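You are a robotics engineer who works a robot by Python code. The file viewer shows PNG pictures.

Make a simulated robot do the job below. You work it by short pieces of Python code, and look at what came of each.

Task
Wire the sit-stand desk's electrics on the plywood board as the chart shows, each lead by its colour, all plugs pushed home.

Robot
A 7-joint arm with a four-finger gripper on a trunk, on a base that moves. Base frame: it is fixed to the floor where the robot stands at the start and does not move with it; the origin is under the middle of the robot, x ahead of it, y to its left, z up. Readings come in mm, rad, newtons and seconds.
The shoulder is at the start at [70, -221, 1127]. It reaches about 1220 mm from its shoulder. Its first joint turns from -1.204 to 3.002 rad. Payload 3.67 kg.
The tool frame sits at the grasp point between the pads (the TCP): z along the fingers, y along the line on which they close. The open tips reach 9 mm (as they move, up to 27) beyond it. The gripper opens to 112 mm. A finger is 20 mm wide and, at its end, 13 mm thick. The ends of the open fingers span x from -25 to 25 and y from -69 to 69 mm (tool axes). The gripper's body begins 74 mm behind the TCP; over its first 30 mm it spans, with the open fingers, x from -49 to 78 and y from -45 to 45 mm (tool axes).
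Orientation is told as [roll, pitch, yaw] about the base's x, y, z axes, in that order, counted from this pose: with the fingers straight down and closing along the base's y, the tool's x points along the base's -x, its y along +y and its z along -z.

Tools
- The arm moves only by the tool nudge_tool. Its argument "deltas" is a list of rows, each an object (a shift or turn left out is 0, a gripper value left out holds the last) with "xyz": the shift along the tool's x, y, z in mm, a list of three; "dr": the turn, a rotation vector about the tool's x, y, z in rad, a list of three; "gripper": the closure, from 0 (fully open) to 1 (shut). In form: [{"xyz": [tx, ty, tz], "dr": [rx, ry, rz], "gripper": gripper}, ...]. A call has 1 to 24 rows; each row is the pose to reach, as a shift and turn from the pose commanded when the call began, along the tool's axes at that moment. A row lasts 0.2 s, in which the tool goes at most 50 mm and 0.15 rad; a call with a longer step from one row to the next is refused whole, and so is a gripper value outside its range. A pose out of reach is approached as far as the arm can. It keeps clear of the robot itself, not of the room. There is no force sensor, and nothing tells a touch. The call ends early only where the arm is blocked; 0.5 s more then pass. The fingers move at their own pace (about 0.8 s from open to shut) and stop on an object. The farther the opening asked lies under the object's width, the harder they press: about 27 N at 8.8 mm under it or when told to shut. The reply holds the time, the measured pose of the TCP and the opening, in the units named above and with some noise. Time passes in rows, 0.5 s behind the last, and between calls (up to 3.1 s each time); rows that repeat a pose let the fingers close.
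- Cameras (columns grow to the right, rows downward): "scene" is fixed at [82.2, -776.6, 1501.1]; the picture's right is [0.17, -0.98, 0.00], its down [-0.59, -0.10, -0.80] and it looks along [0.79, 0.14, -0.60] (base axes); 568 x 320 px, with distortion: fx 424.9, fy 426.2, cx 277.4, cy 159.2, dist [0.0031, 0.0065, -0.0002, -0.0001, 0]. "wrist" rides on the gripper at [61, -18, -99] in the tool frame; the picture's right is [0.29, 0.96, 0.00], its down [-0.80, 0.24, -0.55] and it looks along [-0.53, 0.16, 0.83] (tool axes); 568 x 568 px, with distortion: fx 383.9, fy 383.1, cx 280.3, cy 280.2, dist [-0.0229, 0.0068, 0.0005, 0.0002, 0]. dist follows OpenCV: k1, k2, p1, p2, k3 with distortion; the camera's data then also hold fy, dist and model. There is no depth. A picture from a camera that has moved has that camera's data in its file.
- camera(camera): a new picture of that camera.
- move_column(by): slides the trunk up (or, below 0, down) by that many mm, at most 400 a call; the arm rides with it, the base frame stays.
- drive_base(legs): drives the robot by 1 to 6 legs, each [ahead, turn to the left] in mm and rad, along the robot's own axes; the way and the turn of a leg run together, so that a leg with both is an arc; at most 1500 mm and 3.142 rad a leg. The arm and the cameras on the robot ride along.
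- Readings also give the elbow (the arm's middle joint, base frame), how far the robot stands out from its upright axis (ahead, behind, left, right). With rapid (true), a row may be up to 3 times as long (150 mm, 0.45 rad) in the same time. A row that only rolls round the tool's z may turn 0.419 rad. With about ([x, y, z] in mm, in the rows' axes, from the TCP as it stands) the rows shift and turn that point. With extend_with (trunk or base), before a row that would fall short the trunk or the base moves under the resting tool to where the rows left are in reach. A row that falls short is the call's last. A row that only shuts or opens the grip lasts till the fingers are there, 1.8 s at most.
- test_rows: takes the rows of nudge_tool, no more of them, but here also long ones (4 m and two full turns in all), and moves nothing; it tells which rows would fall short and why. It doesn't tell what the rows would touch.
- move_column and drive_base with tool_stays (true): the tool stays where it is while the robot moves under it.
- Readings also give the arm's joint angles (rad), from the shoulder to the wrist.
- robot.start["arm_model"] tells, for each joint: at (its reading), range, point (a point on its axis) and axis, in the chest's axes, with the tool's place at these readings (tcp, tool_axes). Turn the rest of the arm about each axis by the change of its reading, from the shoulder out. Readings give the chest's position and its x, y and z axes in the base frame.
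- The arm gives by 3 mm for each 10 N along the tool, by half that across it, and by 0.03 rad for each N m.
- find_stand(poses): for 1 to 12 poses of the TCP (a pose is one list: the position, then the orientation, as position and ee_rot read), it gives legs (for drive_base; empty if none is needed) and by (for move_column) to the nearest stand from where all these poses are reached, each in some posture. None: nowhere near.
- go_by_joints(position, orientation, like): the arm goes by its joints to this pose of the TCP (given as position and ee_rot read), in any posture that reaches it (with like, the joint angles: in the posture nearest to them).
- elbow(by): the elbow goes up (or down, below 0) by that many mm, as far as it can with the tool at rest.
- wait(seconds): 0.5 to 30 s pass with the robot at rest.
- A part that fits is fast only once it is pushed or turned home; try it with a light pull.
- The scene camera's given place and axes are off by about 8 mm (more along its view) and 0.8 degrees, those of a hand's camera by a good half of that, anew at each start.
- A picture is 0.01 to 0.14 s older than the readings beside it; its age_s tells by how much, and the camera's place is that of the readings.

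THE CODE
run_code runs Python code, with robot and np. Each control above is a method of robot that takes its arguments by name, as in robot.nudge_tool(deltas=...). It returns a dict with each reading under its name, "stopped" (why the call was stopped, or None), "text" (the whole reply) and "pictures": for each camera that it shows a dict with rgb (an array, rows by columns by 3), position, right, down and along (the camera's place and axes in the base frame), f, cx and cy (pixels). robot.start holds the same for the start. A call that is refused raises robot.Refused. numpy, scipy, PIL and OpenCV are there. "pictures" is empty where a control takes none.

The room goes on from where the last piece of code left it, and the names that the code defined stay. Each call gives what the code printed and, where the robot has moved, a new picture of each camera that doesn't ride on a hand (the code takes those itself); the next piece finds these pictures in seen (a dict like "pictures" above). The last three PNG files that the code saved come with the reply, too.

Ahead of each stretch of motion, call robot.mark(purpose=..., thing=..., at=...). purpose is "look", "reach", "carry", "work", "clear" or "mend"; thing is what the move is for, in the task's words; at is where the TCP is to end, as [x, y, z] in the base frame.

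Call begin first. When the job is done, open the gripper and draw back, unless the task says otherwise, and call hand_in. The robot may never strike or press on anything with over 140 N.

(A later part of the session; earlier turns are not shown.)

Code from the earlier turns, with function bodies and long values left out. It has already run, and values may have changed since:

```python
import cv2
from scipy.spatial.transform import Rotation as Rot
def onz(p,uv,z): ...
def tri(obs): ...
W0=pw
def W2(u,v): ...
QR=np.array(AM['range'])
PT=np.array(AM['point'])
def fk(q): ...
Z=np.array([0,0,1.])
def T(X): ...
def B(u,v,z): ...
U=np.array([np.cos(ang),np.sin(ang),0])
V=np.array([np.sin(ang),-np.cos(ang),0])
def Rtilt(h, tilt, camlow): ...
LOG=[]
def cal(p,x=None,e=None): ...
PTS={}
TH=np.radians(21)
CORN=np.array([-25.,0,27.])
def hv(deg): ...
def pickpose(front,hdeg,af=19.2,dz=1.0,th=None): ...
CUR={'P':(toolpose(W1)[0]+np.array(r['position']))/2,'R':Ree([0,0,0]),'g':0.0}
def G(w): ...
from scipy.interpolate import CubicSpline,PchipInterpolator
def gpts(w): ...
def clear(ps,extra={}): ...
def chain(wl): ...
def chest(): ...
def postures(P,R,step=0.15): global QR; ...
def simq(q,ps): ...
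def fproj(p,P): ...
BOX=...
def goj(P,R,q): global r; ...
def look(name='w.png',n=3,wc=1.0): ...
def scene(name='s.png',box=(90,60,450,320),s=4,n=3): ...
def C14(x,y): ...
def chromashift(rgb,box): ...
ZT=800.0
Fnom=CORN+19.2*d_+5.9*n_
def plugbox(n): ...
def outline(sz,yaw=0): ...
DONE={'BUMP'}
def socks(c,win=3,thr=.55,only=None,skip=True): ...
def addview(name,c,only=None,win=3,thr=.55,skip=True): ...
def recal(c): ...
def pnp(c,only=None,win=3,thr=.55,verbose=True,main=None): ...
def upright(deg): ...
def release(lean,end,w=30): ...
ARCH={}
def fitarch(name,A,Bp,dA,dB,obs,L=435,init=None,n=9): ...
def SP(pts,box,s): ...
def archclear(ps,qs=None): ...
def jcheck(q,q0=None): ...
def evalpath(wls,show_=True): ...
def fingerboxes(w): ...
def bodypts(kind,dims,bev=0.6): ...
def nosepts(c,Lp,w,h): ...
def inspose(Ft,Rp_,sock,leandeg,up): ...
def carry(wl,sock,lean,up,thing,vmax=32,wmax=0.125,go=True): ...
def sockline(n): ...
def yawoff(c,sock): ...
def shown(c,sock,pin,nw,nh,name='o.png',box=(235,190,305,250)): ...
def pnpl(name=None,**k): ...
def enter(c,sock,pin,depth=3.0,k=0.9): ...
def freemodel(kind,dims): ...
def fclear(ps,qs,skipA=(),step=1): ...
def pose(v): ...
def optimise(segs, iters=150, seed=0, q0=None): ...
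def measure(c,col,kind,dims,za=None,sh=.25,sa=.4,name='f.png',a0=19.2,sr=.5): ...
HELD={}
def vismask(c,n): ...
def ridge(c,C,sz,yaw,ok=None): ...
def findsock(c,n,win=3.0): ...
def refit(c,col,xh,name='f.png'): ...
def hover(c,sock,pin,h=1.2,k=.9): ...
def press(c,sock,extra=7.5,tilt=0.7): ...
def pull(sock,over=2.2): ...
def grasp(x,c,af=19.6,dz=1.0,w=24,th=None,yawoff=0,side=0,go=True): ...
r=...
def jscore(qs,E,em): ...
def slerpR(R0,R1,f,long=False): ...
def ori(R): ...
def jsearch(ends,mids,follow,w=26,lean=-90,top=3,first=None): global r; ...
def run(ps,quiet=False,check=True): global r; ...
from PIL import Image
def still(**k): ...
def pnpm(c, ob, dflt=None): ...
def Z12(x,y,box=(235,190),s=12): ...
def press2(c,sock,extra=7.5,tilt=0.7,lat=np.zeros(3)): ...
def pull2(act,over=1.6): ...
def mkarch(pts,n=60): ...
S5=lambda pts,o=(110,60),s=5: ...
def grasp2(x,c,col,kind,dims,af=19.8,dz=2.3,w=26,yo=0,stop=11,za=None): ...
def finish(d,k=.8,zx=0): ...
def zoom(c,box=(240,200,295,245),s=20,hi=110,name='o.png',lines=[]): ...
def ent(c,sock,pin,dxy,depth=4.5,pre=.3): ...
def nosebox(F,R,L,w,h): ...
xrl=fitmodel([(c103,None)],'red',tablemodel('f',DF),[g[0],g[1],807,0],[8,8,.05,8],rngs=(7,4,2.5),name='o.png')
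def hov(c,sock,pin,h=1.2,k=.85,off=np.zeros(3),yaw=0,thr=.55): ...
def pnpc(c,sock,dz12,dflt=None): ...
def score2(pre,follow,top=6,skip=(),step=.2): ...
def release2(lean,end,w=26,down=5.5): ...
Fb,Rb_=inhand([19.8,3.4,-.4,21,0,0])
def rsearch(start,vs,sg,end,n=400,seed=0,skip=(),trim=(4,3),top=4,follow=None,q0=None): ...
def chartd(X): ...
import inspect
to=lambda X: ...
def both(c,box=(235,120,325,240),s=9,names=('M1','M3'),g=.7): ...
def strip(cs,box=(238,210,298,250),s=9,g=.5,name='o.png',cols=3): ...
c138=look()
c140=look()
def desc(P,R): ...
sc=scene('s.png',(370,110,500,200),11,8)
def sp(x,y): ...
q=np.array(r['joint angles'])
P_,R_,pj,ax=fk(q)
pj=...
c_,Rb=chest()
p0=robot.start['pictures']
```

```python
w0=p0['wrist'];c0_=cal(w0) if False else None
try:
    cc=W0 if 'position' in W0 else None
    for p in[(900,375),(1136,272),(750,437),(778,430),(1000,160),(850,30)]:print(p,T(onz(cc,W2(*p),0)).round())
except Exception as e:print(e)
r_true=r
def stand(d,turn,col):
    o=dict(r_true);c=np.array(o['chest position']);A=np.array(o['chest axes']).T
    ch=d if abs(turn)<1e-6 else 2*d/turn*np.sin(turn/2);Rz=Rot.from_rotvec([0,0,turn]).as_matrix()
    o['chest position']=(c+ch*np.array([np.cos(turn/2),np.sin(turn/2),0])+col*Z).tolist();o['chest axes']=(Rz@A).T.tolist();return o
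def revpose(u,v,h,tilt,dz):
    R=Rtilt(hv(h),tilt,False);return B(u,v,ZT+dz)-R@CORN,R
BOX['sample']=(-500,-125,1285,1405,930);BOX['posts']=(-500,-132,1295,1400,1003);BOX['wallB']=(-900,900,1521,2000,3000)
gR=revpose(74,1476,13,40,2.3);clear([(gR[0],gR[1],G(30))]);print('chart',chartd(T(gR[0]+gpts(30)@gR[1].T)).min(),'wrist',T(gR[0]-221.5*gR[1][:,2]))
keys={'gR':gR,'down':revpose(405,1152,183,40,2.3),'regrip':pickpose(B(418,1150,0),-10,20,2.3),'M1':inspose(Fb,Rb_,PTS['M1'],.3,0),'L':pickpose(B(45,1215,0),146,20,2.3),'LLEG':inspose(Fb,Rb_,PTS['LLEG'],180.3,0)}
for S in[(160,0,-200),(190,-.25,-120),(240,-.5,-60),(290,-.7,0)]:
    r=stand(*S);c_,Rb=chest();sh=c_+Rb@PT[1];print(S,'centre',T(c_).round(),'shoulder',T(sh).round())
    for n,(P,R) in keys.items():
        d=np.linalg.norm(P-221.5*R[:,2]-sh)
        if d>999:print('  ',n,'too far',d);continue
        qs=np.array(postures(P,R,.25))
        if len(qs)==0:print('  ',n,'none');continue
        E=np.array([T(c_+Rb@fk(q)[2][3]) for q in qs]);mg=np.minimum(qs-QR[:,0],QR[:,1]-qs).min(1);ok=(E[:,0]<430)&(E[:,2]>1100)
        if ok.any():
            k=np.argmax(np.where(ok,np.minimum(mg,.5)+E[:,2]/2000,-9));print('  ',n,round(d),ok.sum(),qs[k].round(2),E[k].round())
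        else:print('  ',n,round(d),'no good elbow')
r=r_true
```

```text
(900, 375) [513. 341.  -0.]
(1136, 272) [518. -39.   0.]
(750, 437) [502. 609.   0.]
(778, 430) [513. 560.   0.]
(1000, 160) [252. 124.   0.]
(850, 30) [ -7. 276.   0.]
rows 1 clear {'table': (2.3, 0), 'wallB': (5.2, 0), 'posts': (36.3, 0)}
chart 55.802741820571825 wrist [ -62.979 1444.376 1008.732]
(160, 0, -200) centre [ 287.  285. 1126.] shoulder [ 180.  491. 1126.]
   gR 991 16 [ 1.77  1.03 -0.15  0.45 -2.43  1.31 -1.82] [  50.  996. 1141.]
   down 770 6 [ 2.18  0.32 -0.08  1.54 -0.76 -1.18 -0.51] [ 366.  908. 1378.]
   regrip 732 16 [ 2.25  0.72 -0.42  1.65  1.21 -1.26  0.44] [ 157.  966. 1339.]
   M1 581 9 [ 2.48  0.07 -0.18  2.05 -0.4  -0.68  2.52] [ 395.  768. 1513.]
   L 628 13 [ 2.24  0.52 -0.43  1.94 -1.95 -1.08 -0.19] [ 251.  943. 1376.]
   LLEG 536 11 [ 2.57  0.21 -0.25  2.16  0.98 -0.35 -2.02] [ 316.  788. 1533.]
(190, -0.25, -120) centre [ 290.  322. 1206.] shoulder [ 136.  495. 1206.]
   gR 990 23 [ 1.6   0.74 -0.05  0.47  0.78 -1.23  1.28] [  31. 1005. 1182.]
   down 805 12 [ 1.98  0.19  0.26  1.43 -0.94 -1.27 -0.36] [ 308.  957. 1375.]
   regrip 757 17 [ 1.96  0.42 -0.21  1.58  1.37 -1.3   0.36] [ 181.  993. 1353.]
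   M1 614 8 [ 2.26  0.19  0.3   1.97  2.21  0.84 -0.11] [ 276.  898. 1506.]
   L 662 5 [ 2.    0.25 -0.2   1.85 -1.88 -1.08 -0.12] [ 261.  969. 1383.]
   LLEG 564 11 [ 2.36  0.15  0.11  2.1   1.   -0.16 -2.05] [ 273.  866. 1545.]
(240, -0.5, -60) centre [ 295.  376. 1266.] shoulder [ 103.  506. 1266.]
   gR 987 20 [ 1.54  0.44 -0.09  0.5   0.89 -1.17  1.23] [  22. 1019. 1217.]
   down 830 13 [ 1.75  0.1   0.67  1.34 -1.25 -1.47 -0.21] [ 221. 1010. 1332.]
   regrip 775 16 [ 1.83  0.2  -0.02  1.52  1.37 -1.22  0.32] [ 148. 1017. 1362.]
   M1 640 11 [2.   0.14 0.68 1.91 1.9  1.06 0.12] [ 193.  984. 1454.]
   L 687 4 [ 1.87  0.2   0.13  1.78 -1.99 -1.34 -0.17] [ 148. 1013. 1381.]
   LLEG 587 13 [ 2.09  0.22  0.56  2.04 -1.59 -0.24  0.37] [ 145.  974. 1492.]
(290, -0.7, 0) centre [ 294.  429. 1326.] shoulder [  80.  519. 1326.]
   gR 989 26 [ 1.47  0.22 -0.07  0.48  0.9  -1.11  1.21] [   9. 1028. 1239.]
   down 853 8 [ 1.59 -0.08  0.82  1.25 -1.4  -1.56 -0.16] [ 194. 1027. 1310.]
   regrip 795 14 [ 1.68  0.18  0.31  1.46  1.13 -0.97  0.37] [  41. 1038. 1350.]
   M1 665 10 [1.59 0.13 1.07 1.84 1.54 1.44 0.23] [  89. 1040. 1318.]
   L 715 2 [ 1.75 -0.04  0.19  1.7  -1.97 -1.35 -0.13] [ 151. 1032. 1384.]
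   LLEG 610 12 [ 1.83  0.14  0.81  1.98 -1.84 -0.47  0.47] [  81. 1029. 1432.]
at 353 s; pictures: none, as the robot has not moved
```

```python
a=np.array(Image.fromarray(sc['rgb']).resize((1136,640),Image.BICUBIC))
for (u,v),col in(((502,609),(255,0,0)),((513,560),(0,255,0)),((513,400),(0,0,255))):
    uv=fproj(sc,np.array([B(u,v,z) for z in np.linspace(0,1300,20)]))*2+.5;cv2.polylines(a,[uv.round().astype(np.int32)],False,col,1)
Image.fromarray(a).save('s.png')
for p in[(650,545),(760,495),(630,520)]:print(p,T(onz(W0,W2(*p),0)).round())
def stand2(legs,col=0):
    o=dict(r_true);c=np.array(o['chest position']);A=np.array(o['chest axes']).T;h=0
    for d,t in legs:
        ch=d if abs(t)<1e-6 else 2*d/t*np.sin(t/2);c=c+ch*np.array([np.cos(h+t/2),np.sin(h+t/2),0]);h+=t
    o['chest position']=(c+col*Z).tolist();o['chest axes']=(Rot.from_rotvec([0,0,h]).as_matrix()@A).T.tolist();return o
BOX['door']=(500,900,-600,612,3000)
for S in[([[0,-.79],[275,0]],0),([[0,-.79],[235,0]],-100),([[0,-.79],[275,0],[0,.5]],0),([[0,-.79],[200,0],[0,.35]],0)]:
    r=stand2(*S);c_,Rb=chest();sh=c_+Rb@PT[1];print(S,'centre',T(c_).round(),'shoulder',T(sh).round())
    for n,(P,R) in keys.items():
        d=np.linalg.norm(P-221.5*R[:,2]-sh)
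        if d>999:print('  ',n,'too far',d);continue
        qs=np.array(postures(P,R,.2))
        if len(qs)==0:print('  ',n,'none');continue
        E=np.array([T(c_+Rb@fk(q)[2][3]) for q in qs]);mg=np.minimum(qs-QR[:,0],QR[:,1]-qs).min(1);ok=(E[:,0]<430)&(E[:,2]>1100)
        if ok.any():
            k=np.argmax(np.where(ok,np.minimum(mg,.5)+E[:,2]/2000,-9));print('  ',n,round(d),ok.sum(),qs[k].round(2),E[k].round())
        else:print('  ',n,round(d),'no good elbow')
r=r_true
X=T(gR[0]+gpts(30)@gR[1].T);k=np.argsort(-X[:,1])[:4];print(X[k].round(),gpts(30)[k]);print(T(sc['position']))
```

```text
(650, 545) [628. 861.   0.]
(760, 495) [623. 633.   0.]
(630, 520) [558. 872.   0.]
([[0, -0.79], [275, 0]], 0) centre [ 173.  447. 1326.] shoulder [ -48.  517. 1326.]
   gR 980 28 [ 1.49  0.13  0.42  0.57  0.38 -0.91  1.39] [-100. 1030. 1252.]
   down 930 6 [ 1.34 -0.3   1.14  0.91 -1.7  -1.83 -0.25] [ 139.  987. 1201.]
   regrip 823 15 [ 1.5   0.17  0.75  1.37  0.7  -0.65  0.66] [-111. 1031. 1264.]
   M1 755 7 [ 1.39 -0.12  1.27  1.59  1.45  1.66  0.18] [  48. 1019. 1224.]
   L 756 10 [ 1.6  -0.01  0.59  1.58 -2.1  -1.7  -0.33] [ -21. 1038. 1313.]
   LLEG 691 12 [ 1.41  0.04  1.27  1.77 -1.89 -0.95  0.26] [ -35. 1030. 1232.]
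([[0, -0.79], [235, 0]], -100) centre [ 173.  407. 1226.] shoulder [ -48.  477. 1226.]
   gR 992 32 [ 1.56  0.02  0.01  0.45  0.78 -1.1   1.42] [ -56.  997. 1186.]
   down 930 4 [ 1.46 -0.29  1.2   0.91 -1.66 -1.91 -0.32] [ 133.  961. 1160.]
   regrip 812 14 [ 1.69  0.13  0.67  1.4   0.81 -0.72  0.72] [ -95.  995. 1259.]
   M1 755 5 [ 1.56 -0.11  1.31  1.58  1.61  1.68  0.12] [  43.  990. 1213.]
   L 739 12 [ 1.76  0.02  0.63  1.63 -2.05 -1.69 -0.43] [ -37.  994. 1294.]
   LLEG 693 11 [ 1.58  0.05  1.32  1.76 -1.68 -0.96  0.18] [ -41.  998. 1220.]
([[0, -0.79], [275, 0], [0, 0.5]], 0) centre [ 173.  447. 1326.] shoulder [  12.  615. 1326.]
   gR 892 34 [ 1.77  0.61 -0.06  1.1   0.96 -0.81  0.93] [ -48. 1130. 1373.]
   down 826 12 [ 1.7   0.11  0.6   1.35 -1.14 -1.4  -0.05] [ 228. 1088. 1363.]
   regrip 728 17 [ 1.77  0.24 -0.02  1.66  1.61 -1.17  0.1 ] [ 143. 1116. 1389.]
   M1 654 15 [1.83 0.18 0.75 1.87 1.82 1.11 0.37] [ 192. 1092. 1433.]
   L 663 7 [ 1.77  0.11  0.06  1.84 -1.78 -1.3   0.06] [ 210. 1092. 1395.]
   LLEG 588 19 [ 2.01  0.12  0.51  2.04 -2.29 -0.27  1.3 ] [ 205. 1059. 1519.]
([[0, -0.79], [200, 0], [0, 0.35]], 0) centre [ 173.  372. 1326.] shoulder [ -11.  514. 1326.]
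   gR 985 38 [ 1.49  0.42  0.11  0.53  0.75 -1.    1.28] [ -47. 1028. 1250.]
   down 909 16 [ 1.58 -0.03  0.7   1.02 -1.22 -1.54 -0.25] [ 205.  988. 1303.]
   regrip 816 23 [ 1.7   0.13  0.05  1.39  1.48 -1.14  0.34] [ 106. 1021. 1359.]
   M1 730 9 [1.74 0.12 0.86 1.66 1.8  1.24 0.17] [ 135. 1010. 1392.]
   L 745 14 [ 1.72  0.18  0.28  1.61 -1.91 -1.45 -0.21] [  88. 1024. 1366.]
   LLEG 668 18 [ 1.92  0.12  0.64  1.83 -1.6  -0.31  0.44] [ 124.  995. 1475.]
[[  55. 1516.  929.]
 [  73. 1512.  872.]
 [ 104. 1512.  836.]
 [  37. 1512.  951.]] [[  49.   43.  -76.]
 [  25.   35.  -22.]
 [  25.   28.   25.]
 [  49.   43. -105.]]
[-485.403  606.528 1499.139]
at 353 s; pictures: s.png
```

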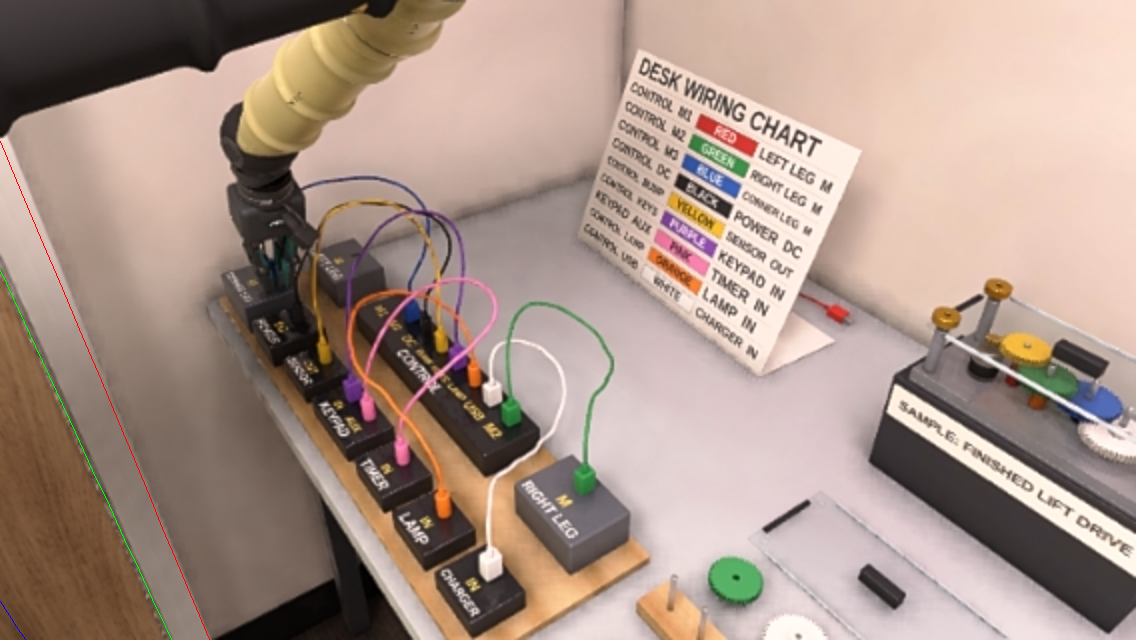

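```python
def revpose(u,v,h,tilt,dz,roll=0,ph=None):
    ph=h-9 if ph is None else ph
    R=Rtilt(hv(h),tilt,False);ax=hv(ph);Rr=Rot.from_rotvec(ax*np.radians(roll)).as_matrix()
    if (Rr@Z)@hv(ph+90)>0:Rr=Rr.T
    R=Rr@R;return B(u,v,ZT+dz)-R@CORN,R
gR=revpose(74,1476,9,40,4.3,7);clear([(gR[0],gR[1],G(27))]);X=T(gR[0]+gpts(27)@gR[1].T);print('chart',chartd(X).min(),'wrist',T(gR[0]-221.5*gR[1][:,2]))
keys['gR']=gR;keys['down']=revpose(405,1152,176,40,4.3,7)
L1=[[0,-.8],[265,0]]
def fam(n,step=.25):
    P,R=keys[n];c_,Rb=chest();qs=postures(P,R,step);out=[]
    for q in qs:
        E=T(c_+Rb@fk(q)[2][3])
        if E[0]<430 and E[2]>1150:out.append((np.sign(q[5]),E[0],q,E))
    out.sort(key=lambda o:o[:2]);print(n)
    for o in out:print('    ',o[2].round(2),'sum %.2f'%(o[2][4]+o[2][6]),o[3].round())
r=stand2(L1);fam('gR',.4)
for tb in(.5,.8):
    r=stand2(L1+[[0,tb]]);print('=====',tb)
    for n in('down','regrip','M1','L','LLEG'):fam(n,.35)
r=r_true
```

```text
rows 1 clear {'table': (2.6, 0), 'wallB': (17.4, 0), 'posts': (25.4, 0), 'chart': (39.3, 0)}
chart 42.165379867383734 wrist [ -64.851 1429.014 1006.513]
gR
     [ 1.28  0.28  1.43  0.59 -0.78 -0.91  1.6 ] sum 0.82 [-168.  990. 1174.]
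     [ 1.39  0.25  1.01  0.59 -0.31 -0.84  1.47] sum 1.16 [-154. 1003. 1213.]
     [ 1.47  0.17  0.61  0.59  0.18 -0.84  1.31] sum 1.48 [-124. 1015. 1244.]
     [ 1.52  0.07  0.22  0.59  0.66 -0.88  1.16] sum 1.82 [ -84. 1021. 1262.]
     [ 1.52 -0.04 -0.16  0.59  1.1  -0.98  1.06] sum 2.16 [ -40. 1022. 1263.]
     [ 1.28  0.28  1.43  0.59  2.36  0.91 -1.54] sum 0.82 [-168.  990. 1174.]
     [ 1.39  0.25  1.01  0.59  2.83  0.84 -1.67] sum 1.16 [-154. 1003. 1213.]
     [ 1.52  0.07  0.22  0.59 -2.49  0.88 -1.98] sum -4.47 [ -84. 1021. 1262.]
     [ 1.52 -0.04 -0.16  0.59 -2.05  0.98 -2.08] sum -4.12 [ -40. 1022. 1263.]
===== 0.5
down
     [ 1.42  0.3   1.14  1.28 -1.58 -1.8  -0.18] sum -1.76 [ 132. 1101. 1235.]
     [ 1.59  0.19  0.81  1.28 -1.31 -1.59 -0.21] sum -1.52 [ 186. 1093. 1312.]
     [ 1.72  0.03  0.51  1.28 -1.03 -1.39 -0.29] sum -1.32 [ 253. 1061. 1369.]
     [ 1.79 -0.15  0.23  1.28 -0.71 -1.22 -0.44] sum -1.15 [ 325. 1010. 1402.]
     [ 1.81 -0.35 -0.06  1.28 -0.36 -1.11 -0.64] sum -1.00 [ 393.  946. 1404.]
     [1.42 0.3  1.14 1.28 1.56 1.8  2.96] sum 4.52 [ 132. 1101. 1235.]
     [1.59 0.19 0.81 1.28 1.83 1.59 2.93] sum 4.76 [ 186. 1093. 1312.]
     [1.72 0.03 0.51 1.28 2.11 1.39 2.85] sum 4.96 [ 253. 1061. 1369.]
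     [ 1.79 -0.15  0.23  1.28  2.43  1.22  2.7 ] sum 5.13 [ 325. 1010. 1402.]
     [ 1.81 -0.35 -0.06  1.28  2.78  1.11  2.5 ] sum 5.28 [ 393.  946. 1404.]
regrip
     [ 1.48  0.82  0.82  1.63  0.72 -0.53  0.49] sum 1.21 [-137. 1100. 1266.]
     [ 1.67  0.62  0.45  1.63  1.16 -0.74  0.23] sum 1.39 [ -46. 1121. 1335.]
     [ 1.75  0.39  0.16  1.63  1.45 -0.99  0.14] sum 1.59 [  64. 1119. 1377.]
     [ 1.76  0.15 -0.1   1.63  1.68 -1.26  0.14] sum 1.82 [ 178. 1092. 1386.]
     [ 1.7  -0.09 -0.35  1.63  1.9  -1.51  0.2 ] sum 2.10 [ 283. 1044. 1361.]
     [ 1.59 -0.31 -0.62  1.63  2.14 -1.75  0.31] sum 2.45 [ 366.  981. 1305.]
     [ 1.48  0.82  0.82  1.63 -2.42  0.53 -2.65] sum -5.07 [-137. 1100. 1266.]
     [ 1.67  0.62  0.45  1.63 -1.98  0.74 -2.91] sum -4.89 [ -46. 1121. 1335.]
     [ 1.7  -0.09 -0.35  1.63 -1.24  1.51 -2.95] sum -4.19 [ 283. 1044. 1361.]
     [ 1.59 -0.31 -0.62  1.63 -1.    1.75 -2.83] sum -3.83 [ 366.  981. 1305.]
M1
     [ 1.74  0.26  0.87  1.84 -1.41 -1.23 -2.77] sum -4.18 [ 154. 1099. 1390.]
     [ 1.93  0.06  0.62  1.84 -1.17 -0.96 -2.86] sum -4.03 [ 234. 1047. 1479.]
     [1.74 0.26 0.87 1.84 1.73 1.23 0.37] sum 2.10 [ 154. 1099. 1390.]
     [1.93 0.06 0.62 1.84 1.97 0.96 0.28] sum 2.26 [ 234. 1047. 1479.]
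     [ 2.06 -0.18  0.4   1.84  2.32  0.71  0.07] sum 2.39 [ 321.  965. 1534.]
L
     [ 1.61  0.59  0.57  1.82 -2.17 -1.8  -0.18] sum -2.35 [ -23. 1123. 1311.]
     [ 1.73  0.35  0.29  1.82 -1.95 -1.55 -0.05] sum -2.00 [  91. 1116. 1369.]
     [ 1.77  0.09  0.05  1.82 -1.76 -1.28  0.03] sum -1.73 [ 212. 1078. 1395.]
     [ 1.76 -0.18 -0.18  1.82 -1.57 -0.99  0.06] sum -1.51 [ 324. 1014. 1385.]
     [1.61 0.59 0.57 1.82 0.97 1.8  2.96] sum 3.94 [ -23. 1123. 1311.]
LLEG
     [ 1.23  0.61  1.49  2.01 -2.09 -1.11  0.4 ] sum -1.69 [ -33. 1099. 1173.]
     [ 1.55  0.54  1.11  2.01 -2.01 -0.83  0.57] sum -1.44 [  16. 1124. 1301.]
     [ 1.81  0.37  0.79  2.01 -2.   -0.56  0.77] sum -1.23 [  91. 1109. 1418.]
     [ 1.99  0.14  0.54  2.01 -2.17 -0.28  1.14] sum -1.03 [ 186. 1058. 1509.]
     [ 1.23  0.61  1.49  2.01  1.05  1.11 -2.74] sum -1.69 [ -33. 1099. 1173.]
     [ 1.55  0.54  1.11  2.01  1.13  0.83 -2.57] sum -1.44 [  16. 1124. 1301.]
     [ 1.81  0.37  0.79  2.01  1.14  0.56 -2.37] sum -1.23 [  91. 1109. 1418.]
     [ 1.99  0.14  0.54  2.01  0.97  0.28 -2.  ] sum -1.03 [ 186. 1058. 1509.]
     [ 2.11 -0.11  0.34  2.01 -0.25  0.15 -0.59] sum -0.84 [ 284.  979. 1560.]
===== 0.8
down
     [ 1.69  0.54  0.67  1.5  -1.28 -1.48 -0.11] sum -1.39 [ 216. 1142. 1351.]
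     [ 1.81  0.34  0.36  1.5  -1.01 -1.25 -0.22] sum -1.22 [ 298. 1102. 1411.]
     [ 1.86  0.12  0.08  1.5  -0.69 -1.07 -0.4 ] sum -1.08 [ 383. 1040. 1440.]
     [1.81 0.34 0.36 1.5  2.13 1.25 2.92] sum 5.06 [ 298. 1102. 1411.]
     [1.86 0.12 0.08 1.5  2.46 1.07 2.75] sum 5.20 [ 383. 1040. 1440.]
regrip
     [ 1.06  1.29  1.32  1.76  0.39 -0.44  0.66] sum 1.05 [-173. 1098. 1230.]
     [ 1.64  1.13  0.54  1.76  0.97 -0.61  0.23] sum 1.20 [ -90. 1141. 1311.]
     [ 1.8   0.89  0.17  1.76  1.31 -0.86  0.06] sum 1.37 [  18. 1161. 1367.]
     [ 1.82  0.63 -0.08  1.76  1.55 -1.14  0.02] sum 1.56 [ 140. 1155. 1393.]
     [ 1.76  0.38 -0.29  1.76  1.75 -1.42  0.04] sum 1.79 [ 261. 1123. 1384.]
     [ 1.66  0.14 -0.5   1.76  1.96 -1.68  0.12] sum 2.08 [ 366. 1069. 1341.]
     [ 1.06  1.29  1.32  1.76 -2.75  0.44 -2.48] sum -5.23 [-173. 1098. 1230.]
     [ 1.64  1.13  0.54  1.76 -2.17  0.61 -2.91] sum -5.08 [ -90. 1141. 1311.]
M1
     [ 1.49  0.77  1.17  2.01 -1.65 -1.51 -2.65] sum -4.30 [ 108. 1161. 1279.]
     [ 1.79  0.6   0.77  2.01 -1.48 -1.2  -2.65] sum -4.13 [ 181. 1147. 1397.]
     [ 1.98  0.37  0.48  2.01 -1.28 -0.9  -2.72] sum -4.00 [ 270. 1094. 1490.]
     [ 2.08  0.11  0.25  2.01 -0.96 -0.63 -2.91] sum -3.87 [ 364. 1008. 1548.]
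     [1.49 0.77 1.17 2.01 1.49 1.51 0.49] sum 1.98 [ 108. 1161. 1279.]
     [1.79 0.6  0.77 2.01 1.66 1.2  0.49] sum 2.15 [ 181. 1147. 1397.]
     [1.98 0.37 0.48 2.01 1.87 0.9  0.42] sum 2.29 [ 270. 1094. 1490.]
     [2.08 0.11 0.25 2.01 2.18 0.63 0.23] sum 2.41 [ 364. 1008. 1548.]
L
     [ 1.52  1.06  0.68  1.94 -2.32 -1.92 -0.19] sum -2.51 [ -56. 1149. 1283.]
     [ 1.73  0.82  0.29  1.94 -2.1  -1.68 -0.  ] sum -2.11 [  60. 1164. 1350.]
     [ 1.79  0.55  0.04  1.94 -1.92 -1.41  0.12] sum -1.80 [ 189. 1146. 1388.]
     [ 1.77  0.27 -0.17  1.94 -1.76 -1.12  0.21] sum -1.56 [ 315. 1096. 1391.]
     [ 1.7   0.   -0.37  1.94 -1.6  -0.82  0.25] sum -1.36 [ 423. 1020. 1359.]
     [1.52 1.06 0.68 1.94 0.82 1.92 2.96] sum 3.77 [ -56. 1149. 1283.]
     [ 1.77  0.27 -0.17  1.94  1.38  1.12 -2.94] sum -1.56 [ 315. 1096. 1391.]
     [ 1.7   0.   -0.37  1.94  1.54  0.82 -2.9 ] sum -1.36 [ 423. 1020. 1359.]
LLEG
     [ 1.04  0.97  1.68  2.17 -2.17 -1.13  0.47] sum -1.70 [ -24. 1132. 1165.]
     [ 1.54  0.91  1.09  2.17 -2.14 -0.87  0.68] sum -1.46 [  31. 1163. 1298.]
     [ 1.87  0.72  0.66  2.17 -2.19 -0.6   0.94] sum -1.25 [ 115. 1154. 1418.]
     [ 2.05  0.46  0.37  2.17 -2.48 -0.36  1.42] sum -1.05 [ 218. 1105. 1513.]
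     [ 1.04  0.97  1.68  2.17  0.97  1.13 -2.67] sum -1.70 [ -24. 1132. 1165.]
     [ 1.54  0.91  1.09  2.17  1.01  0.87 -2.47] sum -1.46 [  31. 1163. 1298.]
     [ 1.87  0.72  0.66  2.17  0.95  0.6  -2.2 ] sum -1.25 [ 115. 1154. 1418.]
     [ 2.05  0.46  0.37  2.17  0.67  0.36 -1.72] sum -1.05 [ 218. 1105. 1513.]
     [ 2.13  0.18  0.16  2.17 -0.16  0.27 -0.71] sum -0.87 [ 326. 1024. 1568.]
     [ 2.15 -0.13 -0.03  2.17 -0.81  0.44  0.14] sum -0.68 [ 430.  917. 1578.]
at 353 s; pictures: none, as the robot has not moved
```

```python
ARCH['blue']=mkarch([(359,968,890),(365,985,950),(420,1000,1000),(500,950,1000),(545,870,960),(549,849,900)])
CUR0=dict(CUR)
LEGS=[[0,-.8],[260,0]]
r=stand2(LEGS);c_,Rb=chest();print('shoulder',T(c_+Rb@PT[1]))
def setcur(p,g=None):
    CUR['P'],CUR['R']=p[0].copy(),p[1].copy()
    if g is not None:CUR['g']=g
def desc(P,R):
    F=T(P+R@Fnom);y=T(R[:,1]);hd=np.degrees(np.arctan2(y[1],y[0]))-90;return F.round().tolist(),round((hd+180)%360-180),round(np.degrees(np.arccos(-R[2,2])))
dn=revpose(385,1100,160,40,4.3,7);dnu=revpose(380,1102,160,38,45,7)
print(desc(*gR),desc(*dn))
up1=revpose(55,1473,10,40,35,7)
res={}
for q0 in postures(gR[0],gR[1],.35):
    E=T(c_+Rb@fk(q0)[2][3])
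    if not(-150<E[0]<0 and E[2]>1200):continue
    setcur(gR,1.0);print('q0',q0.round(2),E.round())
    vs=[[-25,1445,930,28,42,0],[-45,1310,1040,68,50,0],[-35,1130,1110,95,35,0],[60,1050,1130,120,20,0],[270,1075,1010,150,25,0]]
    sg=[[8,8,15,8,6,6],[10,20,20,12,12,10],[12,20,15,12,15,12],[25,15,15,12,12,12],[25,15,20,10,10,10]]
    res[tuple(q0.round(2))]=rsearch([up1],vs,sg,[dnu,dn],n=70,trim=(5,6),top=1,q0=q0)
r=r_true;CUR.update(CUR0)
```

```text
shoulder [ -51.301  499.85  1326.259]
([93.0, 1480.0, 801.0], 9, 42) ([366.0, 1106.0, 801.0], 160, 42)
q0 [ 1.5   0.05  0.17  0.55 -2.44  0.91 -1.98] [ -76. 1015. 1252.]
-2.32 [[-33.0, 1461.0, 939.0, 31.0, 34.0, -6.0], [-36.0, 1309.0, 1025.0, 79.0, 48.0, -5.0], [-22.0, 1158.0, 1093.0, 88.0, 46.0, 12.0], [74.0, 1061.0, 1114.0, 108.0, 10.0, -4.0], [250.0, 1068.0, 991.0, 144.0, 21.0, 4.0]] [0.0, 0.14, 0.29, -463.0, 170.0, 1265.0, 38, 25, 21] [ 1.59 -0.4   0.77  1.16 -1.41 -1.54 -0.48] []
q0 [ 1.5   0.05  0.17  0.55  0.7  -0.91  1.17] [ -76. 1015. 1252.]
-1.76 [[-17.0, 1444.0, 940.0, 26.0, 38.0, 10.0], [-45.0, 1314.0, 1042.0, 66.0, 61.0, -15.0], [-35.0, 1134.0, 1103.0, 94.0, 22.0, 8.0], [34.0, 1064.0, 1106.0, 118.0, 25.0, -21.0], [290.0, 1070.0, 986.0, 129.0, 18.0, 8.0]] [0.15, 0.12, 0.36, -475.0, 106.0, 1217.0, 41, 25, 20] [ 1.38 -0.25  1.1   1.16  1.34  1.81  2.65] []
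q0 [ 1.47  0.13  0.51  0.55  0.3  -0.87  1.28] [-109. 1011. 1241.]
-1.28 [[-24.0, 1446.0, 951.0, 25.0, 38.0, 2.0], [-56.0, 1298.0, 1044.0, 63.0, 74.0, -11.0], [-35.0, 1142.0, 1106.0, 83.0, 32.0, 10.0], [42.0, 1052.0, 1098.0, 106.0, 24.0, -4.0], [265.0, 1082.0, 967.0, 140.0, 8.0, -3.0]] [0.14, 0.1, 0.27, -505.0, 111.0, 1227.0, 39, 26, 40] [ 1.4  -0.27  1.07  1.16  1.38  1.78  2.66] []
q0 [ 1.41  0.2   0.86  0.55 -0.12 -0.86  1.4 ] [-135. 1003. 1220.]
-1.99 [[-31.0, 1442.0, 968.0, 16.0, 36.0, -3.0], [-47.0, 1324.0, 1025.0, 72.0, 54.0, 0.0], [-30.0, 1143.0, 1091.0, 103.0, 47.0, -2.0], [83.0, 1043.0, 1108.0, 106.0, 38.0, -12.0], [268.0, 1080.0, 978.0, 150.0, 34.0, 6.0]] [0.0, 0.05, 0.17, -348.0, 170.0, 1229.0, 38, 30, 27] [ 1.59 -0.4   0.77  1.16  1.73  1.54  2.66] []
q0 [ 1.5  -0.04 -0.17  0.55 -2.06  0.99 -2.05] [ -42. 1016. 1252.]
-1.9 [[-20.0, 1444.0, 953.0, 21.0, 38.0, -1.0], [-46.0, 1299.0, 1059.0, 55.0, 35.0, -0.0], [-43.0, 1126.0, 1099.0, 97.0, 37.0, 20.0], [81.0, 1019.0, 1124.0, 117.0, 10.0, 10.0], [286.0, 1072.0, 985.0, 143.0, 15.0, 2.0]] [0.0, 0.08, 0.22, -80.0, 170.0, 1264.0, 37, 27, 23] [ 1.59 -0.4   0.77  1.16 -1.41 -1.54 -0.48] []
q0 [ 1.5  -0.04 -0.17  0.55  1.08 -0.99  1.09] [ -42. 1016. 1252.]
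-3.4 [[-32.0, 1452.0, 927.0, 32.0, 31.0, 5.0], [-38.0, 1320.0, 1085.0, 69.0, 58.0, 8.0], [-31.0, 1147.0, 1115.0, 106.0, 27.0, 9.0], [72.0, 1068.0, 1113.0, 101.0, 5.0, -6.0], [258.0, 1069.0, 1037.0, 161.0, 30.0, -3.0]] [0.0, 0.01, 0.33, -189.0, 170.0, 1265.0, 40, 22, 23] [ 1.59 -0.4   0.77  1.16  1.73  1.54  2.66] []
q0 [ 1.47 -0.13 -0.51  0.55 -1.7   1.08 -2.09] [  -9. 1013. 1241.]
-1.99 [[-16.0, 1443.0, 962.0, 31.0, 42.0, -1.0], [-37.0, 1302.0, 1056.0, 69.0, 51.0, -12.0], [-41.0, 1104.0, 1095.0, 87.0, 37.0, 13.0], [70.0, 1033.0, 1142.0, 128.0, 10.0, -1.0], [271.0, 1087.0, 1005.0, 144.0, 32.0, -5.0]] [0.0, 0.1, 0.23, -78.0, 170.0, 1252.0, 40, 27, 40] [ 1.59 -0.4   0.77  1.16 -1.41 -1.54 -0.48] []
q0 [ 1.47 -0.13 -0.51  0.55  1.44 -1.08  1.06] [  -9. 1013. 1241.]
-1.99 [[-14.0, 1448.0, 942.0, 30.0, 40.0, 3.0], [-37.0, 1302.0, 1053.0, 69.0, 54.0, -15.0], [-43.0, 1113.0, 1108.0, 88.0, 38.0, 7.0], [54.0, 1037.0, 1139.0, 115.0, 11.0, -10.0], [281.0, 1090.0, 994.0, 147.0, 14.0, 2.0]] [0.0, 0.07, 0.23, -7.0, 170.0, 1252.0, 40, 26, 36] [ 1.59 -0.4   0.77  1.16  1.73  1.54  2.66] []
at 353 s; pictures: none, as the robot has not moved
```

```python
keys.update(Rdown=revpose(28,1233,1,40,4.3,7),Lg=pickpose(B(505,1175,0),-7,20,2.3),R2=pickpose(B(50,1212,0),145,20,2.3))
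def fam2(n,sel,step=.3):
    P,R=keys[n];c_,Rb=chest();out=[]
    for q in postures(P,R,step):
        E=T(c_+Rb@fk(q)[2][3])
        if E[0]<430 and E[2]>1170 and sel(q):out.append((E[0],q,E))
    out.sort(key=lambda o:o[0]);print(' ',n)
    for o in out:print('     ',o[1].round(2),o[2].round())
for legs in([[0,-.8],[260,0]],[[0,-.8],[195,0],[0,.3]],[[0,-.8],[150,0],[0,.55]]):
    r=stand2(legs);c_,Rb=chest();print('=====',legs,T(c_+Rb@PT[1]).round())
    fam2('Lg',lambda q:q[5]<0);fam2('M1',lambda q:q[4]+q[6]>0);fam2('R2',lambda q:q[4]+q[6]>2);fam2('LLEG',lambda q:q[5]>0)
r=r_true
```

```text
===== [[0, -0.8], [260, 0]] [ -51.  500. 1326.]
  Lg
      [ 1.43  0.04  0.85  1.17  0.61 -0.6   0.81] [ -48. 1012. 1227.]
      [ 1.53 -0.08  0.6   1.17  1.01 -0.73  0.62] [   7. 1015. 1276.]
      [ 1.61 -0.23  0.35  1.17  1.33 -0.89  0.53] [  72. 1006. 1309.]
  M1
      [ 1.29 -0.11  1.38  1.55  1.34  1.77  0.13] [  35.  992. 1178.]
      [ 1.49 -0.17  1.18  1.55  1.55  1.56  0.16] [  62. 1006. 1270.]
      [ 1.67 -0.26  1.    1.55  1.76  1.34  0.14] [ 106.  996. 1355.]
  R2
      [ 1.7  -0.23  0.36  1.55  1.26  1.47  2.88] [  73. 1005. 1358.]
  LLEG
      [ 1.34  0.05  1.35  1.73  1.23  1.02 -2.96] [ -46. 1005. 1198.]
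      [ 1.55 -0.02  1.14  1.73  1.37  0.8  -2.88] [ -12. 1019. 1298.]
      [ 1.74 -0.13  0.95  1.73  1.52  0.56 -2.83] [  42. 1009. 1389.]
      [ 1.91 -0.28  0.78  1.73  1.73  0.32 -2.86] [ 110.  976. 1465.]
===== [[0, -0.8], [195, 0], [0, 0.3]] [ -21.  497. 1326.]
  Lg
      [ 1.37  0.42  1.02  1.2   0.41 -0.58  0.91] [ -61. 1004. 1208.]
      [ 1.5   0.31  0.72  1.2   0.85 -0.68  0.67] [ -11. 1015. 1262.]
      [ 1.59  0.18  0.45  1.2   1.19 -0.83  0.54] [  52. 1013. 1303.]
      [ 1.64  0.02  0.19  1.2   1.46 -1.    0.48] [ 123.  999. 1326.]
      [ 1.65 -0.14 -0.06  1.2   1.7  -1.18  0.49] [ 193.  973. 1331.]
      [ 1.62 -0.3  -0.32  1.2   1.93 -1.35  0.53] [ 258.  938. 1315.]
  M1
      [1.65 0.11 0.99 1.61 1.71 1.36 0.15] [ 103. 1003. 1349.]
      [ 1.81 -0.03  0.76  1.61  1.93  1.14  0.09] [ 162.  975. 1425.]
      [ 1.94 -0.19  0.56  1.61  2.19  0.94 -0.03] [ 230.  927. 1481.]
  R2
      [1.35 0.54 1.03 1.58 0.61 1.93 2.54] [-125.  994. 1208.]
      [1.53 0.41 0.73 1.58 0.86 1.78 2.71] [ -60. 1015. 1279.]
      [1.65 0.24 0.47 1.58 1.08 1.6  2.83] [  20. 1017. 1335.]
      [1.72 0.05 0.24 1.58 1.28 1.39 2.92] [ 110. 1000. 1370.]
      [ 1.75 -0.15  0.02  1.58  1.47  1.18  2.96] [ 201.  966. 1382.]
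      [ 1.73 -0.36 -0.2   1.58  1.67  0.96  2.96] [ 285.  917. 1369.]
  LLEG
      [ 1.52  0.34  1.18  1.78  1.33  0.82 -2.89] [ -16. 1017. 1287.]
      [ 1.72  0.23  0.92  1.78  1.46  0.59 -2.83] [  37. 1013. 1382.]
      [ 1.89  0.08  0.69  1.78  1.63  0.34 -2.81] [ 107.  985. 1461.]
      [ 2.1  -0.31  0.32  1.78 -1.91  0.16  1.06] [ 268.  872. 1545.]
===== [[0, -0.8], [150, 0], [0, 0.55]] [  18.  496. 1326.]
  Lg
      [ 1.39  0.7   0.97  1.24  0.53 -0.62  0.82] [ -40. 1005. 1230.]
      [ 1.54  0.58  0.63  1.24  0.94 -0.74  0.6 ] [  17. 1015. 1282.]
      [ 1.63  0.43  0.34  1.24  1.25 -0.9   0.49] [  85. 1013. 1319.]
      [ 1.66  0.27  0.08  1.24  1.51 -1.08  0.45] [ 160.  997. 1337.]
      [ 1.66  0.1  -0.17  1.24  1.75 -1.26  0.46] [ 233.  971. 1334.]
      [ 1.61 -0.06 -0.42  1.24  1.98 -1.44  0.52] [ 299.  935. 1312.]
      [ 1.52 -0.2  -0.68  1.24  2.21 -1.59  0.61] [ 351.  893. 1271.]
      [ 1.39 -0.32 -0.96  1.24  2.46 -1.72  0.73] [ 385.  850. 1216.]
  M1
      [1.3  0.55 1.48 1.68 1.36 1.73 0.15] [  39. 1001. 1197.]
      [1.54 0.49 1.15 1.68 1.55 1.5  0.17] [  74. 1013. 1294.]
      [1.74 0.38 0.85 1.68 1.75 1.27 0.15] [ 127. 1003. 1383.]
      [1.88 0.22 0.6  1.68 1.97 1.05 0.08] [ 194.  969. 1455.]
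      [ 1.99  0.03  0.38  1.68  2.24  0.85 -0.06] [ 268.  917. 1505.]
      [ 2.04 -0.18  0.17  1.68 -0.53 -0.7   2.83] [ 344.  850. 1527.]
      [ 2.04 -0.18  0.17  1.68  2.61  0.7  -0.31] [ 344.  850. 1527.]
  R2
      [1.35 0.83 1.03 1.61 0.62 1.88 2.57] [-109.  992. 1226.]
      [1.57 0.69 0.66 1.61 0.86 1.73 2.73] [ -40. 1013. 1295.]
      [1.69 0.51 0.38 1.61 1.07 1.55 2.86] [  45. 1016. 1347.]
      [1.75 0.31 0.14 1.61 1.26 1.34 2.95] [ 139. 1000. 1378.]
      [ 1.63 -0.29 -0.53  1.61  1.88  0.68  2.95] [ 389.  862. 1324.]
  LLEG
      [ 1.5   0.67  1.2   1.85  1.31  0.83 -2.9 ] [ -18. 1014. 1284.]
      [ 1.74  0.55  0.87  1.85  1.42  0.59 -2.82] [  36. 1014. 1381.]
      [ 1.92  0.38  0.6   1.85  1.54  0.35 -2.77] [ 109.  991. 1463.]
      [ 2.03  0.17  0.37  1.85  1.87  0.09 -2.93] [ 197.  944. 1523.]
      [ 2.09 -0.06  0.16  1.85 -1.68  0.18  0.8 ] [ 289.  879. 1553.]
      [ 2.11 -0.29 -0.03  1.85 -1.5   0.42  0.78] [ 374.  804. 1550.]
at 353 s; pictures: none, as the robot has not moved
```

```python
LEGS=[[0,-.8],[200,0],[0,.3]]
r=stand2(LEGS);c_,Rb=chest();print('centre',T(c_),'shoulder',T(c_+Rb@PT[1]))
preR=revpose(50,1470,9,40,62,7)
S_=pose([-50,1130,1110,15,20,0]);via=[pose([-20,1330,985,15,35,0]),revpose(5,1452,10,39,105,7)]
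for q0 in postures(gR[0],gR[1],.3):
    E=T(c_+Rb@fk(q0)[2][3])
    if not(-110<E[0]<60 and E[2]>1200 and q0[5]<0):continue
    setcur(gR,G(27));ps=chain([[preR],via[::-1]+[S_]]);qs,E,em=simq(q0,ps)
    print(q0.round(2),'->',qs[-1].round(2),E[-1].round(),jscore(qs,E,em)[1],fclear(ps[3:],qs[3:]))
clear(ps);print('chart',min(chartd(T(P+gpts(27)@R.T)).min() for P,R,g in ps))
r=r_true;CUR.update(CUR0)
```

```text
centre [ 171.142  372.47  1326.3  ] shoulder [ -20.916  502.414 1326.259]
[ 1.44  0.5   0.69  0.56  0.13 -0.87  1.3 ] -> [ 2.72  0.6  -0.16  1.96 -0.22 -0.57  1.86] [-250.  787. 1698.] (np.float64(0.25), np.float64(0.57), np.float64(0.13), np.float64(-284.0), np.float64(-115.0), np.float64(1245.0)) (np.float64(16.850151948665655), np.float64(140.39937782390805))
[ 1.48  0.43  0.38  0.56  0.49 -0.9   1.19] -> [ 2.67  0.41 -0.28  1.96  0.25 -0.57  1.46] [-158.  801. 1731.] (np.float64(0.3), np.float64(0.57), np.float64(0.13), np.float64(-212.0), np.float64(-87.0), np.float64(1261.0)) (np.float64(16.850151948665655), np.float64(140.39937782390805))
[ 1.5   0.35  0.09  0.56  0.83 -0.95  1.11] -> [ 2.6   0.23 -0.41  1.96  0.63 -0.66  1.14] [ -65.  817. 1740.] (np.float64(0.37), np.float64(0.66), np.float64(0.13), np.float64(-133.0), np.float64(-55.0), np.float64(1267.0)) (np.float64(16.850151948665655), np.float64(140.39937782390805))
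[ 1.5   0.27 -0.2   0.56  1.15 -1.02  1.05] -> [ 2.49  0.02 -0.56  1.96  0.97 -0.84  0.89] [  44.  837. 1721.] (np.float64(0.43), np.float64(0.84), np.float64(0.13), np.float64(-49.0), np.float64(44.0), np.float64(1265.0)) (np.float64(16.850151948665655), np.float64(140.39937782390805))
[ 1.47  0.2  -0.49  0.56  1.45 -1.11  1.02] -> [ 2.33 -0.19 -0.78  1.96  1.23 -1.1   0.73] [ 159.  860. 1660.] (np.float64(0.22), np.float64(1.1), np.float64(0.13), np.float64(8.0), np.float64(159.0), np.float64(1253.0)) (np.float64(16.850151948665655), np.float64(140.39937782390805))
rows 18 clear {'table': (9.8, 0), 'wallB': (18.1, 0), 'posts': (22.9, 1), 'chart': (16.9, 4)}
chart 19.368999117773857
at 353 s; pictures: none, as the robot has not moved
```

```python
qS=np.array([2.6,0.23,-0.41,1.96,0.63,-0.66,1.14])
c_,Rb=chest();P_,R_,pj,_=fk(qS);PD=(c_+Rb@P_,Rb@R_);print('predrive',desc(*PD),'elbow',T(c_+Rb@pj[3]).round())
lift=pose([512,838,1060,-172,-12,0])
ps=release2(180,[lift],w=27,down=4.5);qs,E,em=simq(np.array(r['joint angles']),ps);print(jscore(qs,E,em)[1],qs[-1].round(2));clear(ps[3:]);archclear(ps[3:],qs[3:])
jcheck(qS,qs[-1])
# sweep of elbow and hand in the turn
cam=T(sc['position'])
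for t in np.linspace(0,-.8,5):
    r=stand2([[0,t]]);c2,Rb2=chest();el=T(c2+Rb2@pj[3]);print(round(t,2),el.round(),round(np.linalg.norm(el-cam)),T(c2+Rb2@P_).round())
r=r_true
```

```text
predrive ([339.0, 947.0, 1111.0], -14, 20) elbow [ 178.  676. 1740.]
(np.float64(0.17), np.float64(0.58), np.float64(0.06), np.float64(-0.0), np.float64(59.0), np.float64(1387.0)) [ 2.16  0.91  0.81  2.04  1.7   0.98 -2.8 ]
rows 8 clear {'corner': (28.3, 0), 'power': (36.4, 0), 'pPOWER': (34.4, 0), 'pCORNER': (8.9, 0)}
arches {'yellow': (13, 0, 'body'), 'black': (20, 0, 'fingers'), 'blue': (14, 0, 'fingers')}
rows 25 clear {}
arches {'blue': (30, 12, 'fingers')}
tip [[521.0, 839.0, 1078.0], [547.0, 883.0, 1056.0], [550.0, 917.0, 1046.0], [531.0, 941.0, 1044.0], [488.0, 955.0, 1050.0], [417.0, 959.0, 1072.0], [323.0, 951.0, 1121.0]] elbow u -0.0 178.0
0.0 [ 178.  676. 1740.] 709 [ 337.  948. 1155.]
-0.2 [  77.  667. 1740.] 615 [ 179.  965. 1155.]
-0.4 [ -19.  638. 1740.] 526 [  22.  950. 1155.]
-0.6 [-108.  591. 1740.] 448 [-130.  905. 1155.]
-0.8 [-185.  527. 1740.] 393 [-269.  830. 1155.]
at 353 s; pictures: none, as the robot has not moved
```

```python
lift=pose([500,840,1130,-170,-10,0])
ps=release2(180,[pose([520,842,985,-178,-17,0]),lift],w=27,down=4.5);qs,E,em=simq(np.array(r['joint angles']),ps);print(jscore(qs,E,em)[1],qs[-1].round(2));clear(ps[3:])
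HELD.clear()
robot.mark(purpose='clear',thing='blue plug in CORNER LEG',at=lift[0].round().tolist())
run(ps+[ps[-1]][:0])
still();c146=look();sc=scene('s.png',(90,40,330,240),6,4)
```

```text
(np.float64(0.13), np.float64(0.58), np.float64(0.06), np.float64(-20.0), np.float64(59.0), np.float64(1387.0)) [ 2.26  0.92  0.83  2.03  1.81  1.1  -2.82]
rows 10 clear {'corner': (29.4, 0), 'power': (37.2, 0), 'pPOWER': (34.4, 0), 'pCORNER': (9.7, 0)}
t 356.9 n 13 uvz [ 480.5  835.6 1172.4] err [ 0.1 -1.   2.4] [-2. -2.  7.] w 27.0 q [ 2.26  0.92  0.84  2.03  1.81  1.11 -2.83] elb [ -18.  854. 1521.] 
still 3 2.9
at 357 s; pictures: scene, w.png, s.png
```

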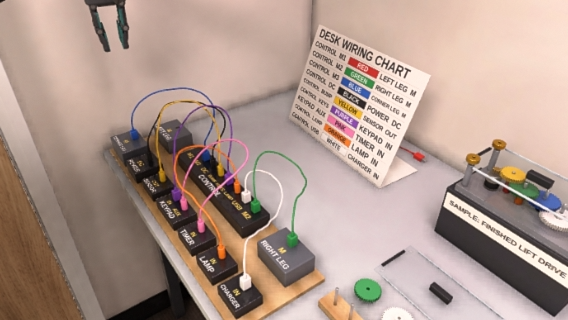

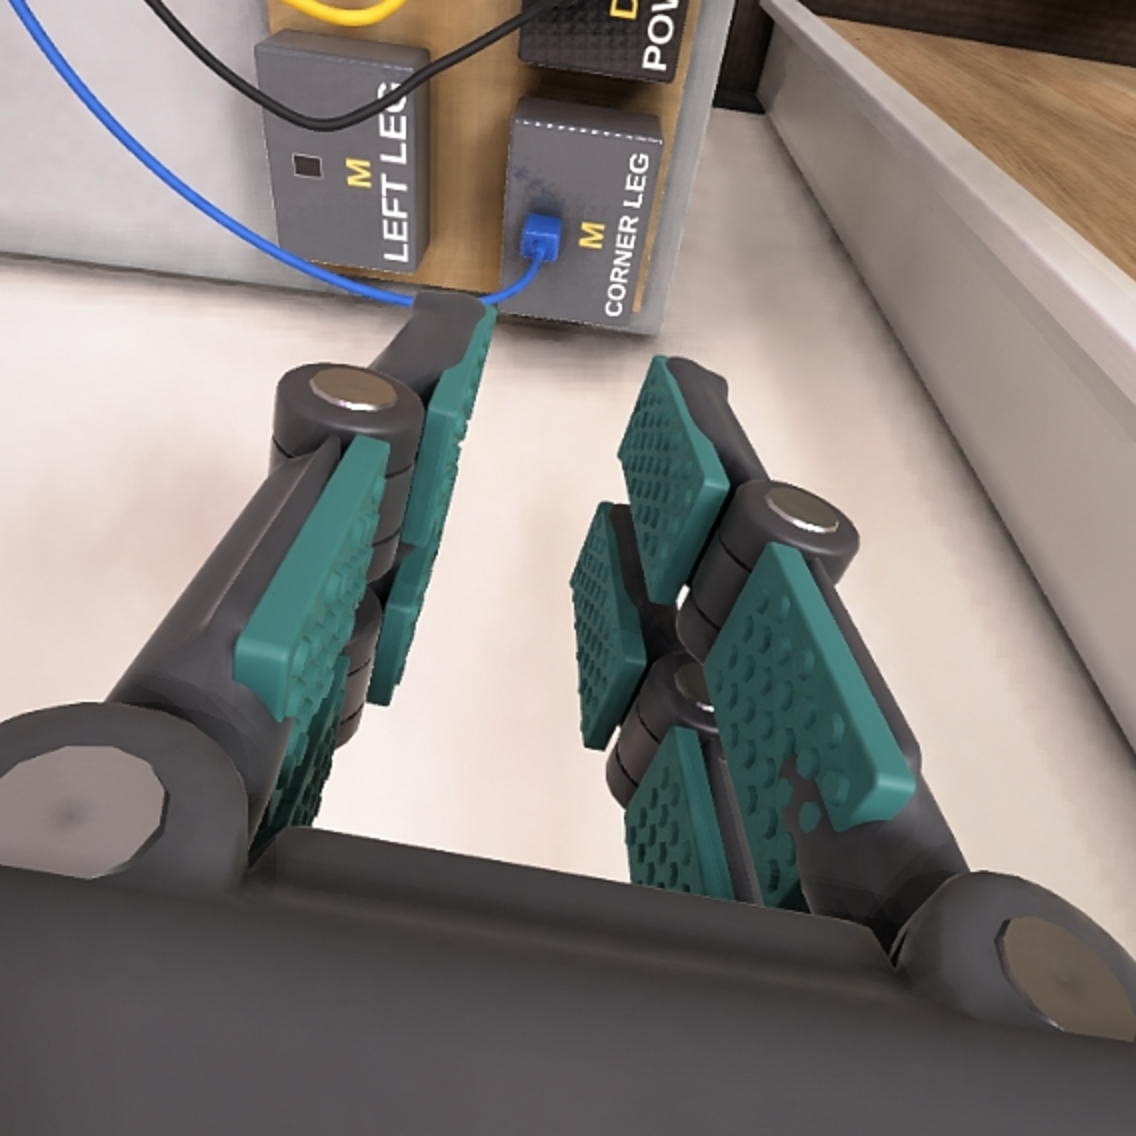

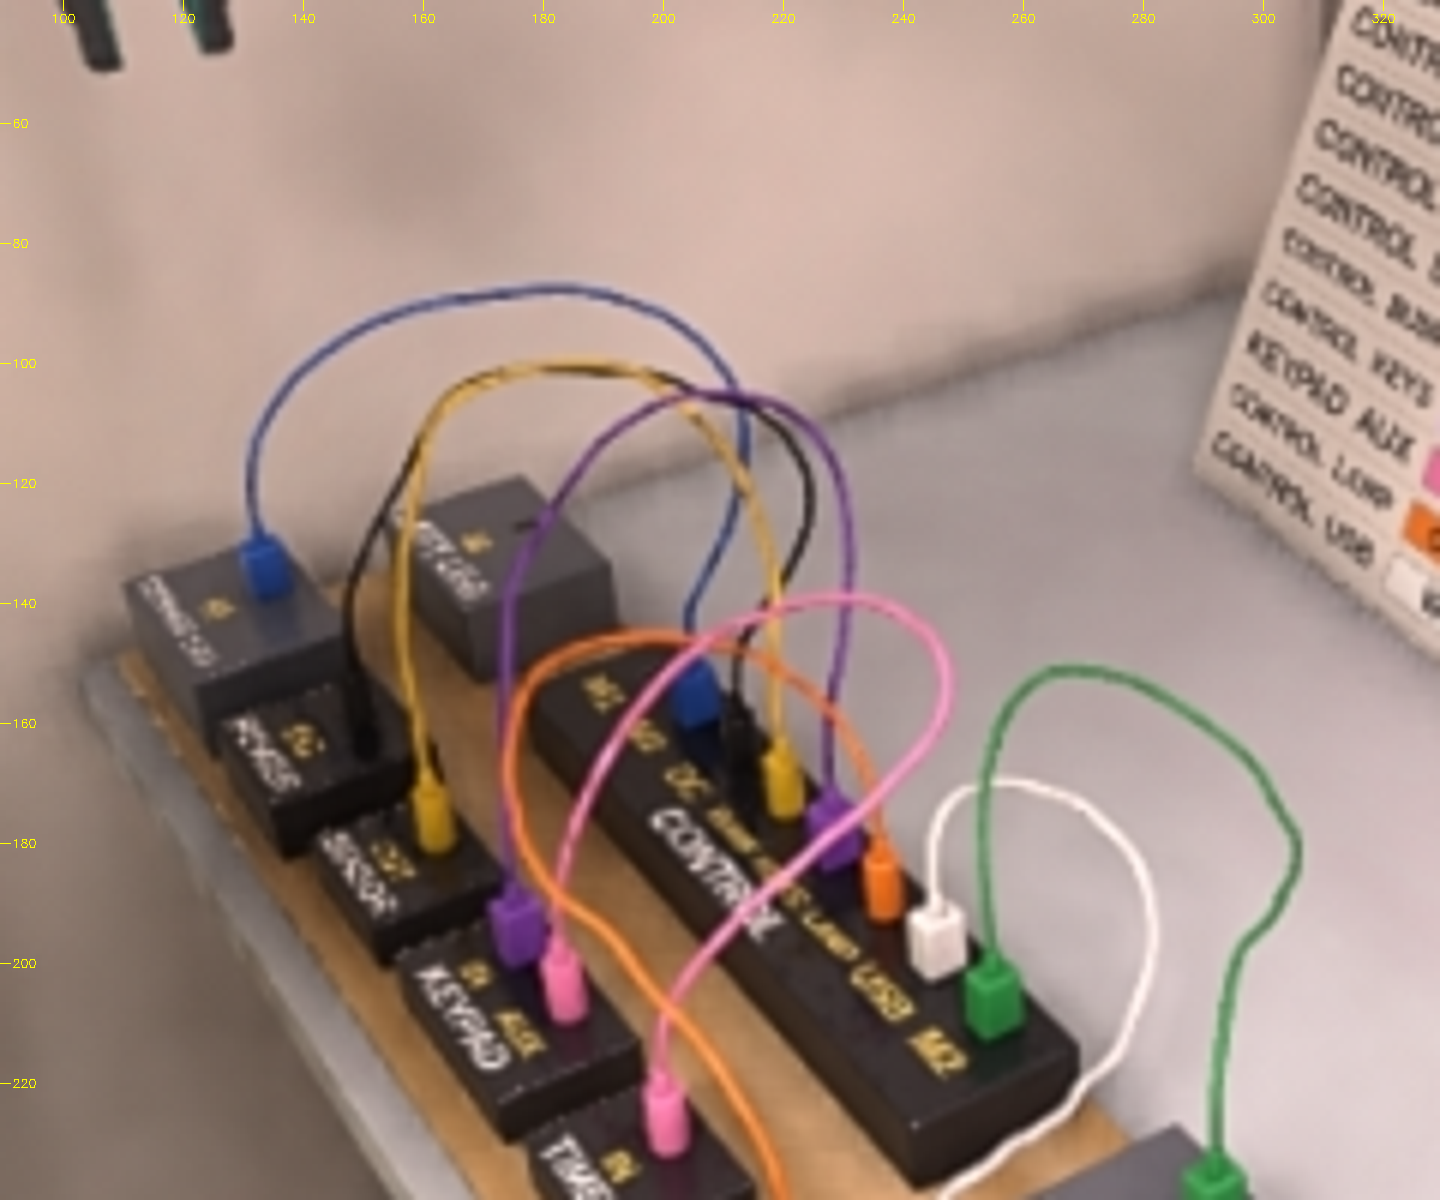

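```python
def curve2(scpts,wpts,cw):
    # match a scene polyline to a wrist polyline by epipolar distance
    W=np.array([W2(*p) for p in wpts]);s=np.r_[0,np.cumsum(np.linalg.norm(np.diff(W,axis=0),axis=1))];W=PchipInterpolator(s,W)(np.linspace(0,s[-1],200));out=[]
    for p in scpts:
        uv=(90+(p[0]+.5)/6-.5,40+(p[1]+.5)/6-.5);rs=[tri([(sc,uv),(cw,w)]) for w in W];k=int(np.argmin([a[1][0] for a in rs]));out.append(T(rs[k][0]));print(p,T(rs[k][0]).round(),rs[k][1],k)
    return out
bw=[(541,250),(530,280),(490,302),(410,301),(310,268),(220,215),(140,152),(70,78),(18,0)]
curve2([(252,480),(275,400),(330,345),(400,310),(480,295),(560,289),(640,307),(700,345),(738,400),(742,470)],bw,c146)
kw=[(560,0),(500,35),(430,72),(370,110),(325,125),(270,105),(200,55),(152,0)]
curve2([(350,600),(385,510),(430,420),(500,378),(600,370),(680,385),(760,412),(808,480)],kw,c146)
for p in[(762,5),(765,112)]:print(T(onz(c146,W2(*p),0)).round())
```

```text
(252, 480) [562. 856. 907.] [0.2, 0.2] 15
(275, 400) [550. 870. 949.] [0.29, 0.29] 27
(330, 345) [543. 898. 971.] [0.23, 0.23] 49
(400, 310) [528. 927. 985.] [0.06, 0.06] 77
(480, 295) [509. 957. 991.] [0.08, 0.08] 111
(560, 289) [483. 984. 997.] [0.1, 0.1] 152
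(640, 307) [ 453. 1006.  993.] [1.17, 1.17] 199
(700, 345) [ 459. 1031.  961.] [5.44, 5.44] 199
(738, 400) [ 466. 1052.  925.] [3.59, 3.59] 199
(742, 470) [ 506. 1072.  864.] [0.03, 0.03] 171
(350, 600) [452. 858. 901.] [0.02, 0.02] 11
(385, 510) [464. 884. 930.] [0.01, 0.01] 48
(430, 420) [482. 916. 955.] [0.03, 0.03] 96
(500, 378) [477. 949. 967.] [0.02, 0.02] 142
(600, 370) [453. 981. 969.] [4.2, 4.2] 199
(680, 385) [ 456. 1006.  944.] [16.79, 16.79] 199
(760, 412) [ 459. 1034.  913.] [28.58, 28.58] 199
(808, 480) [ 468. 1058.  864.] [29.57, 29.57] 199
[531. 609.   0.]
[655. 568.   0.]
at 357 s; pictures: none, as the robot has not moved
```

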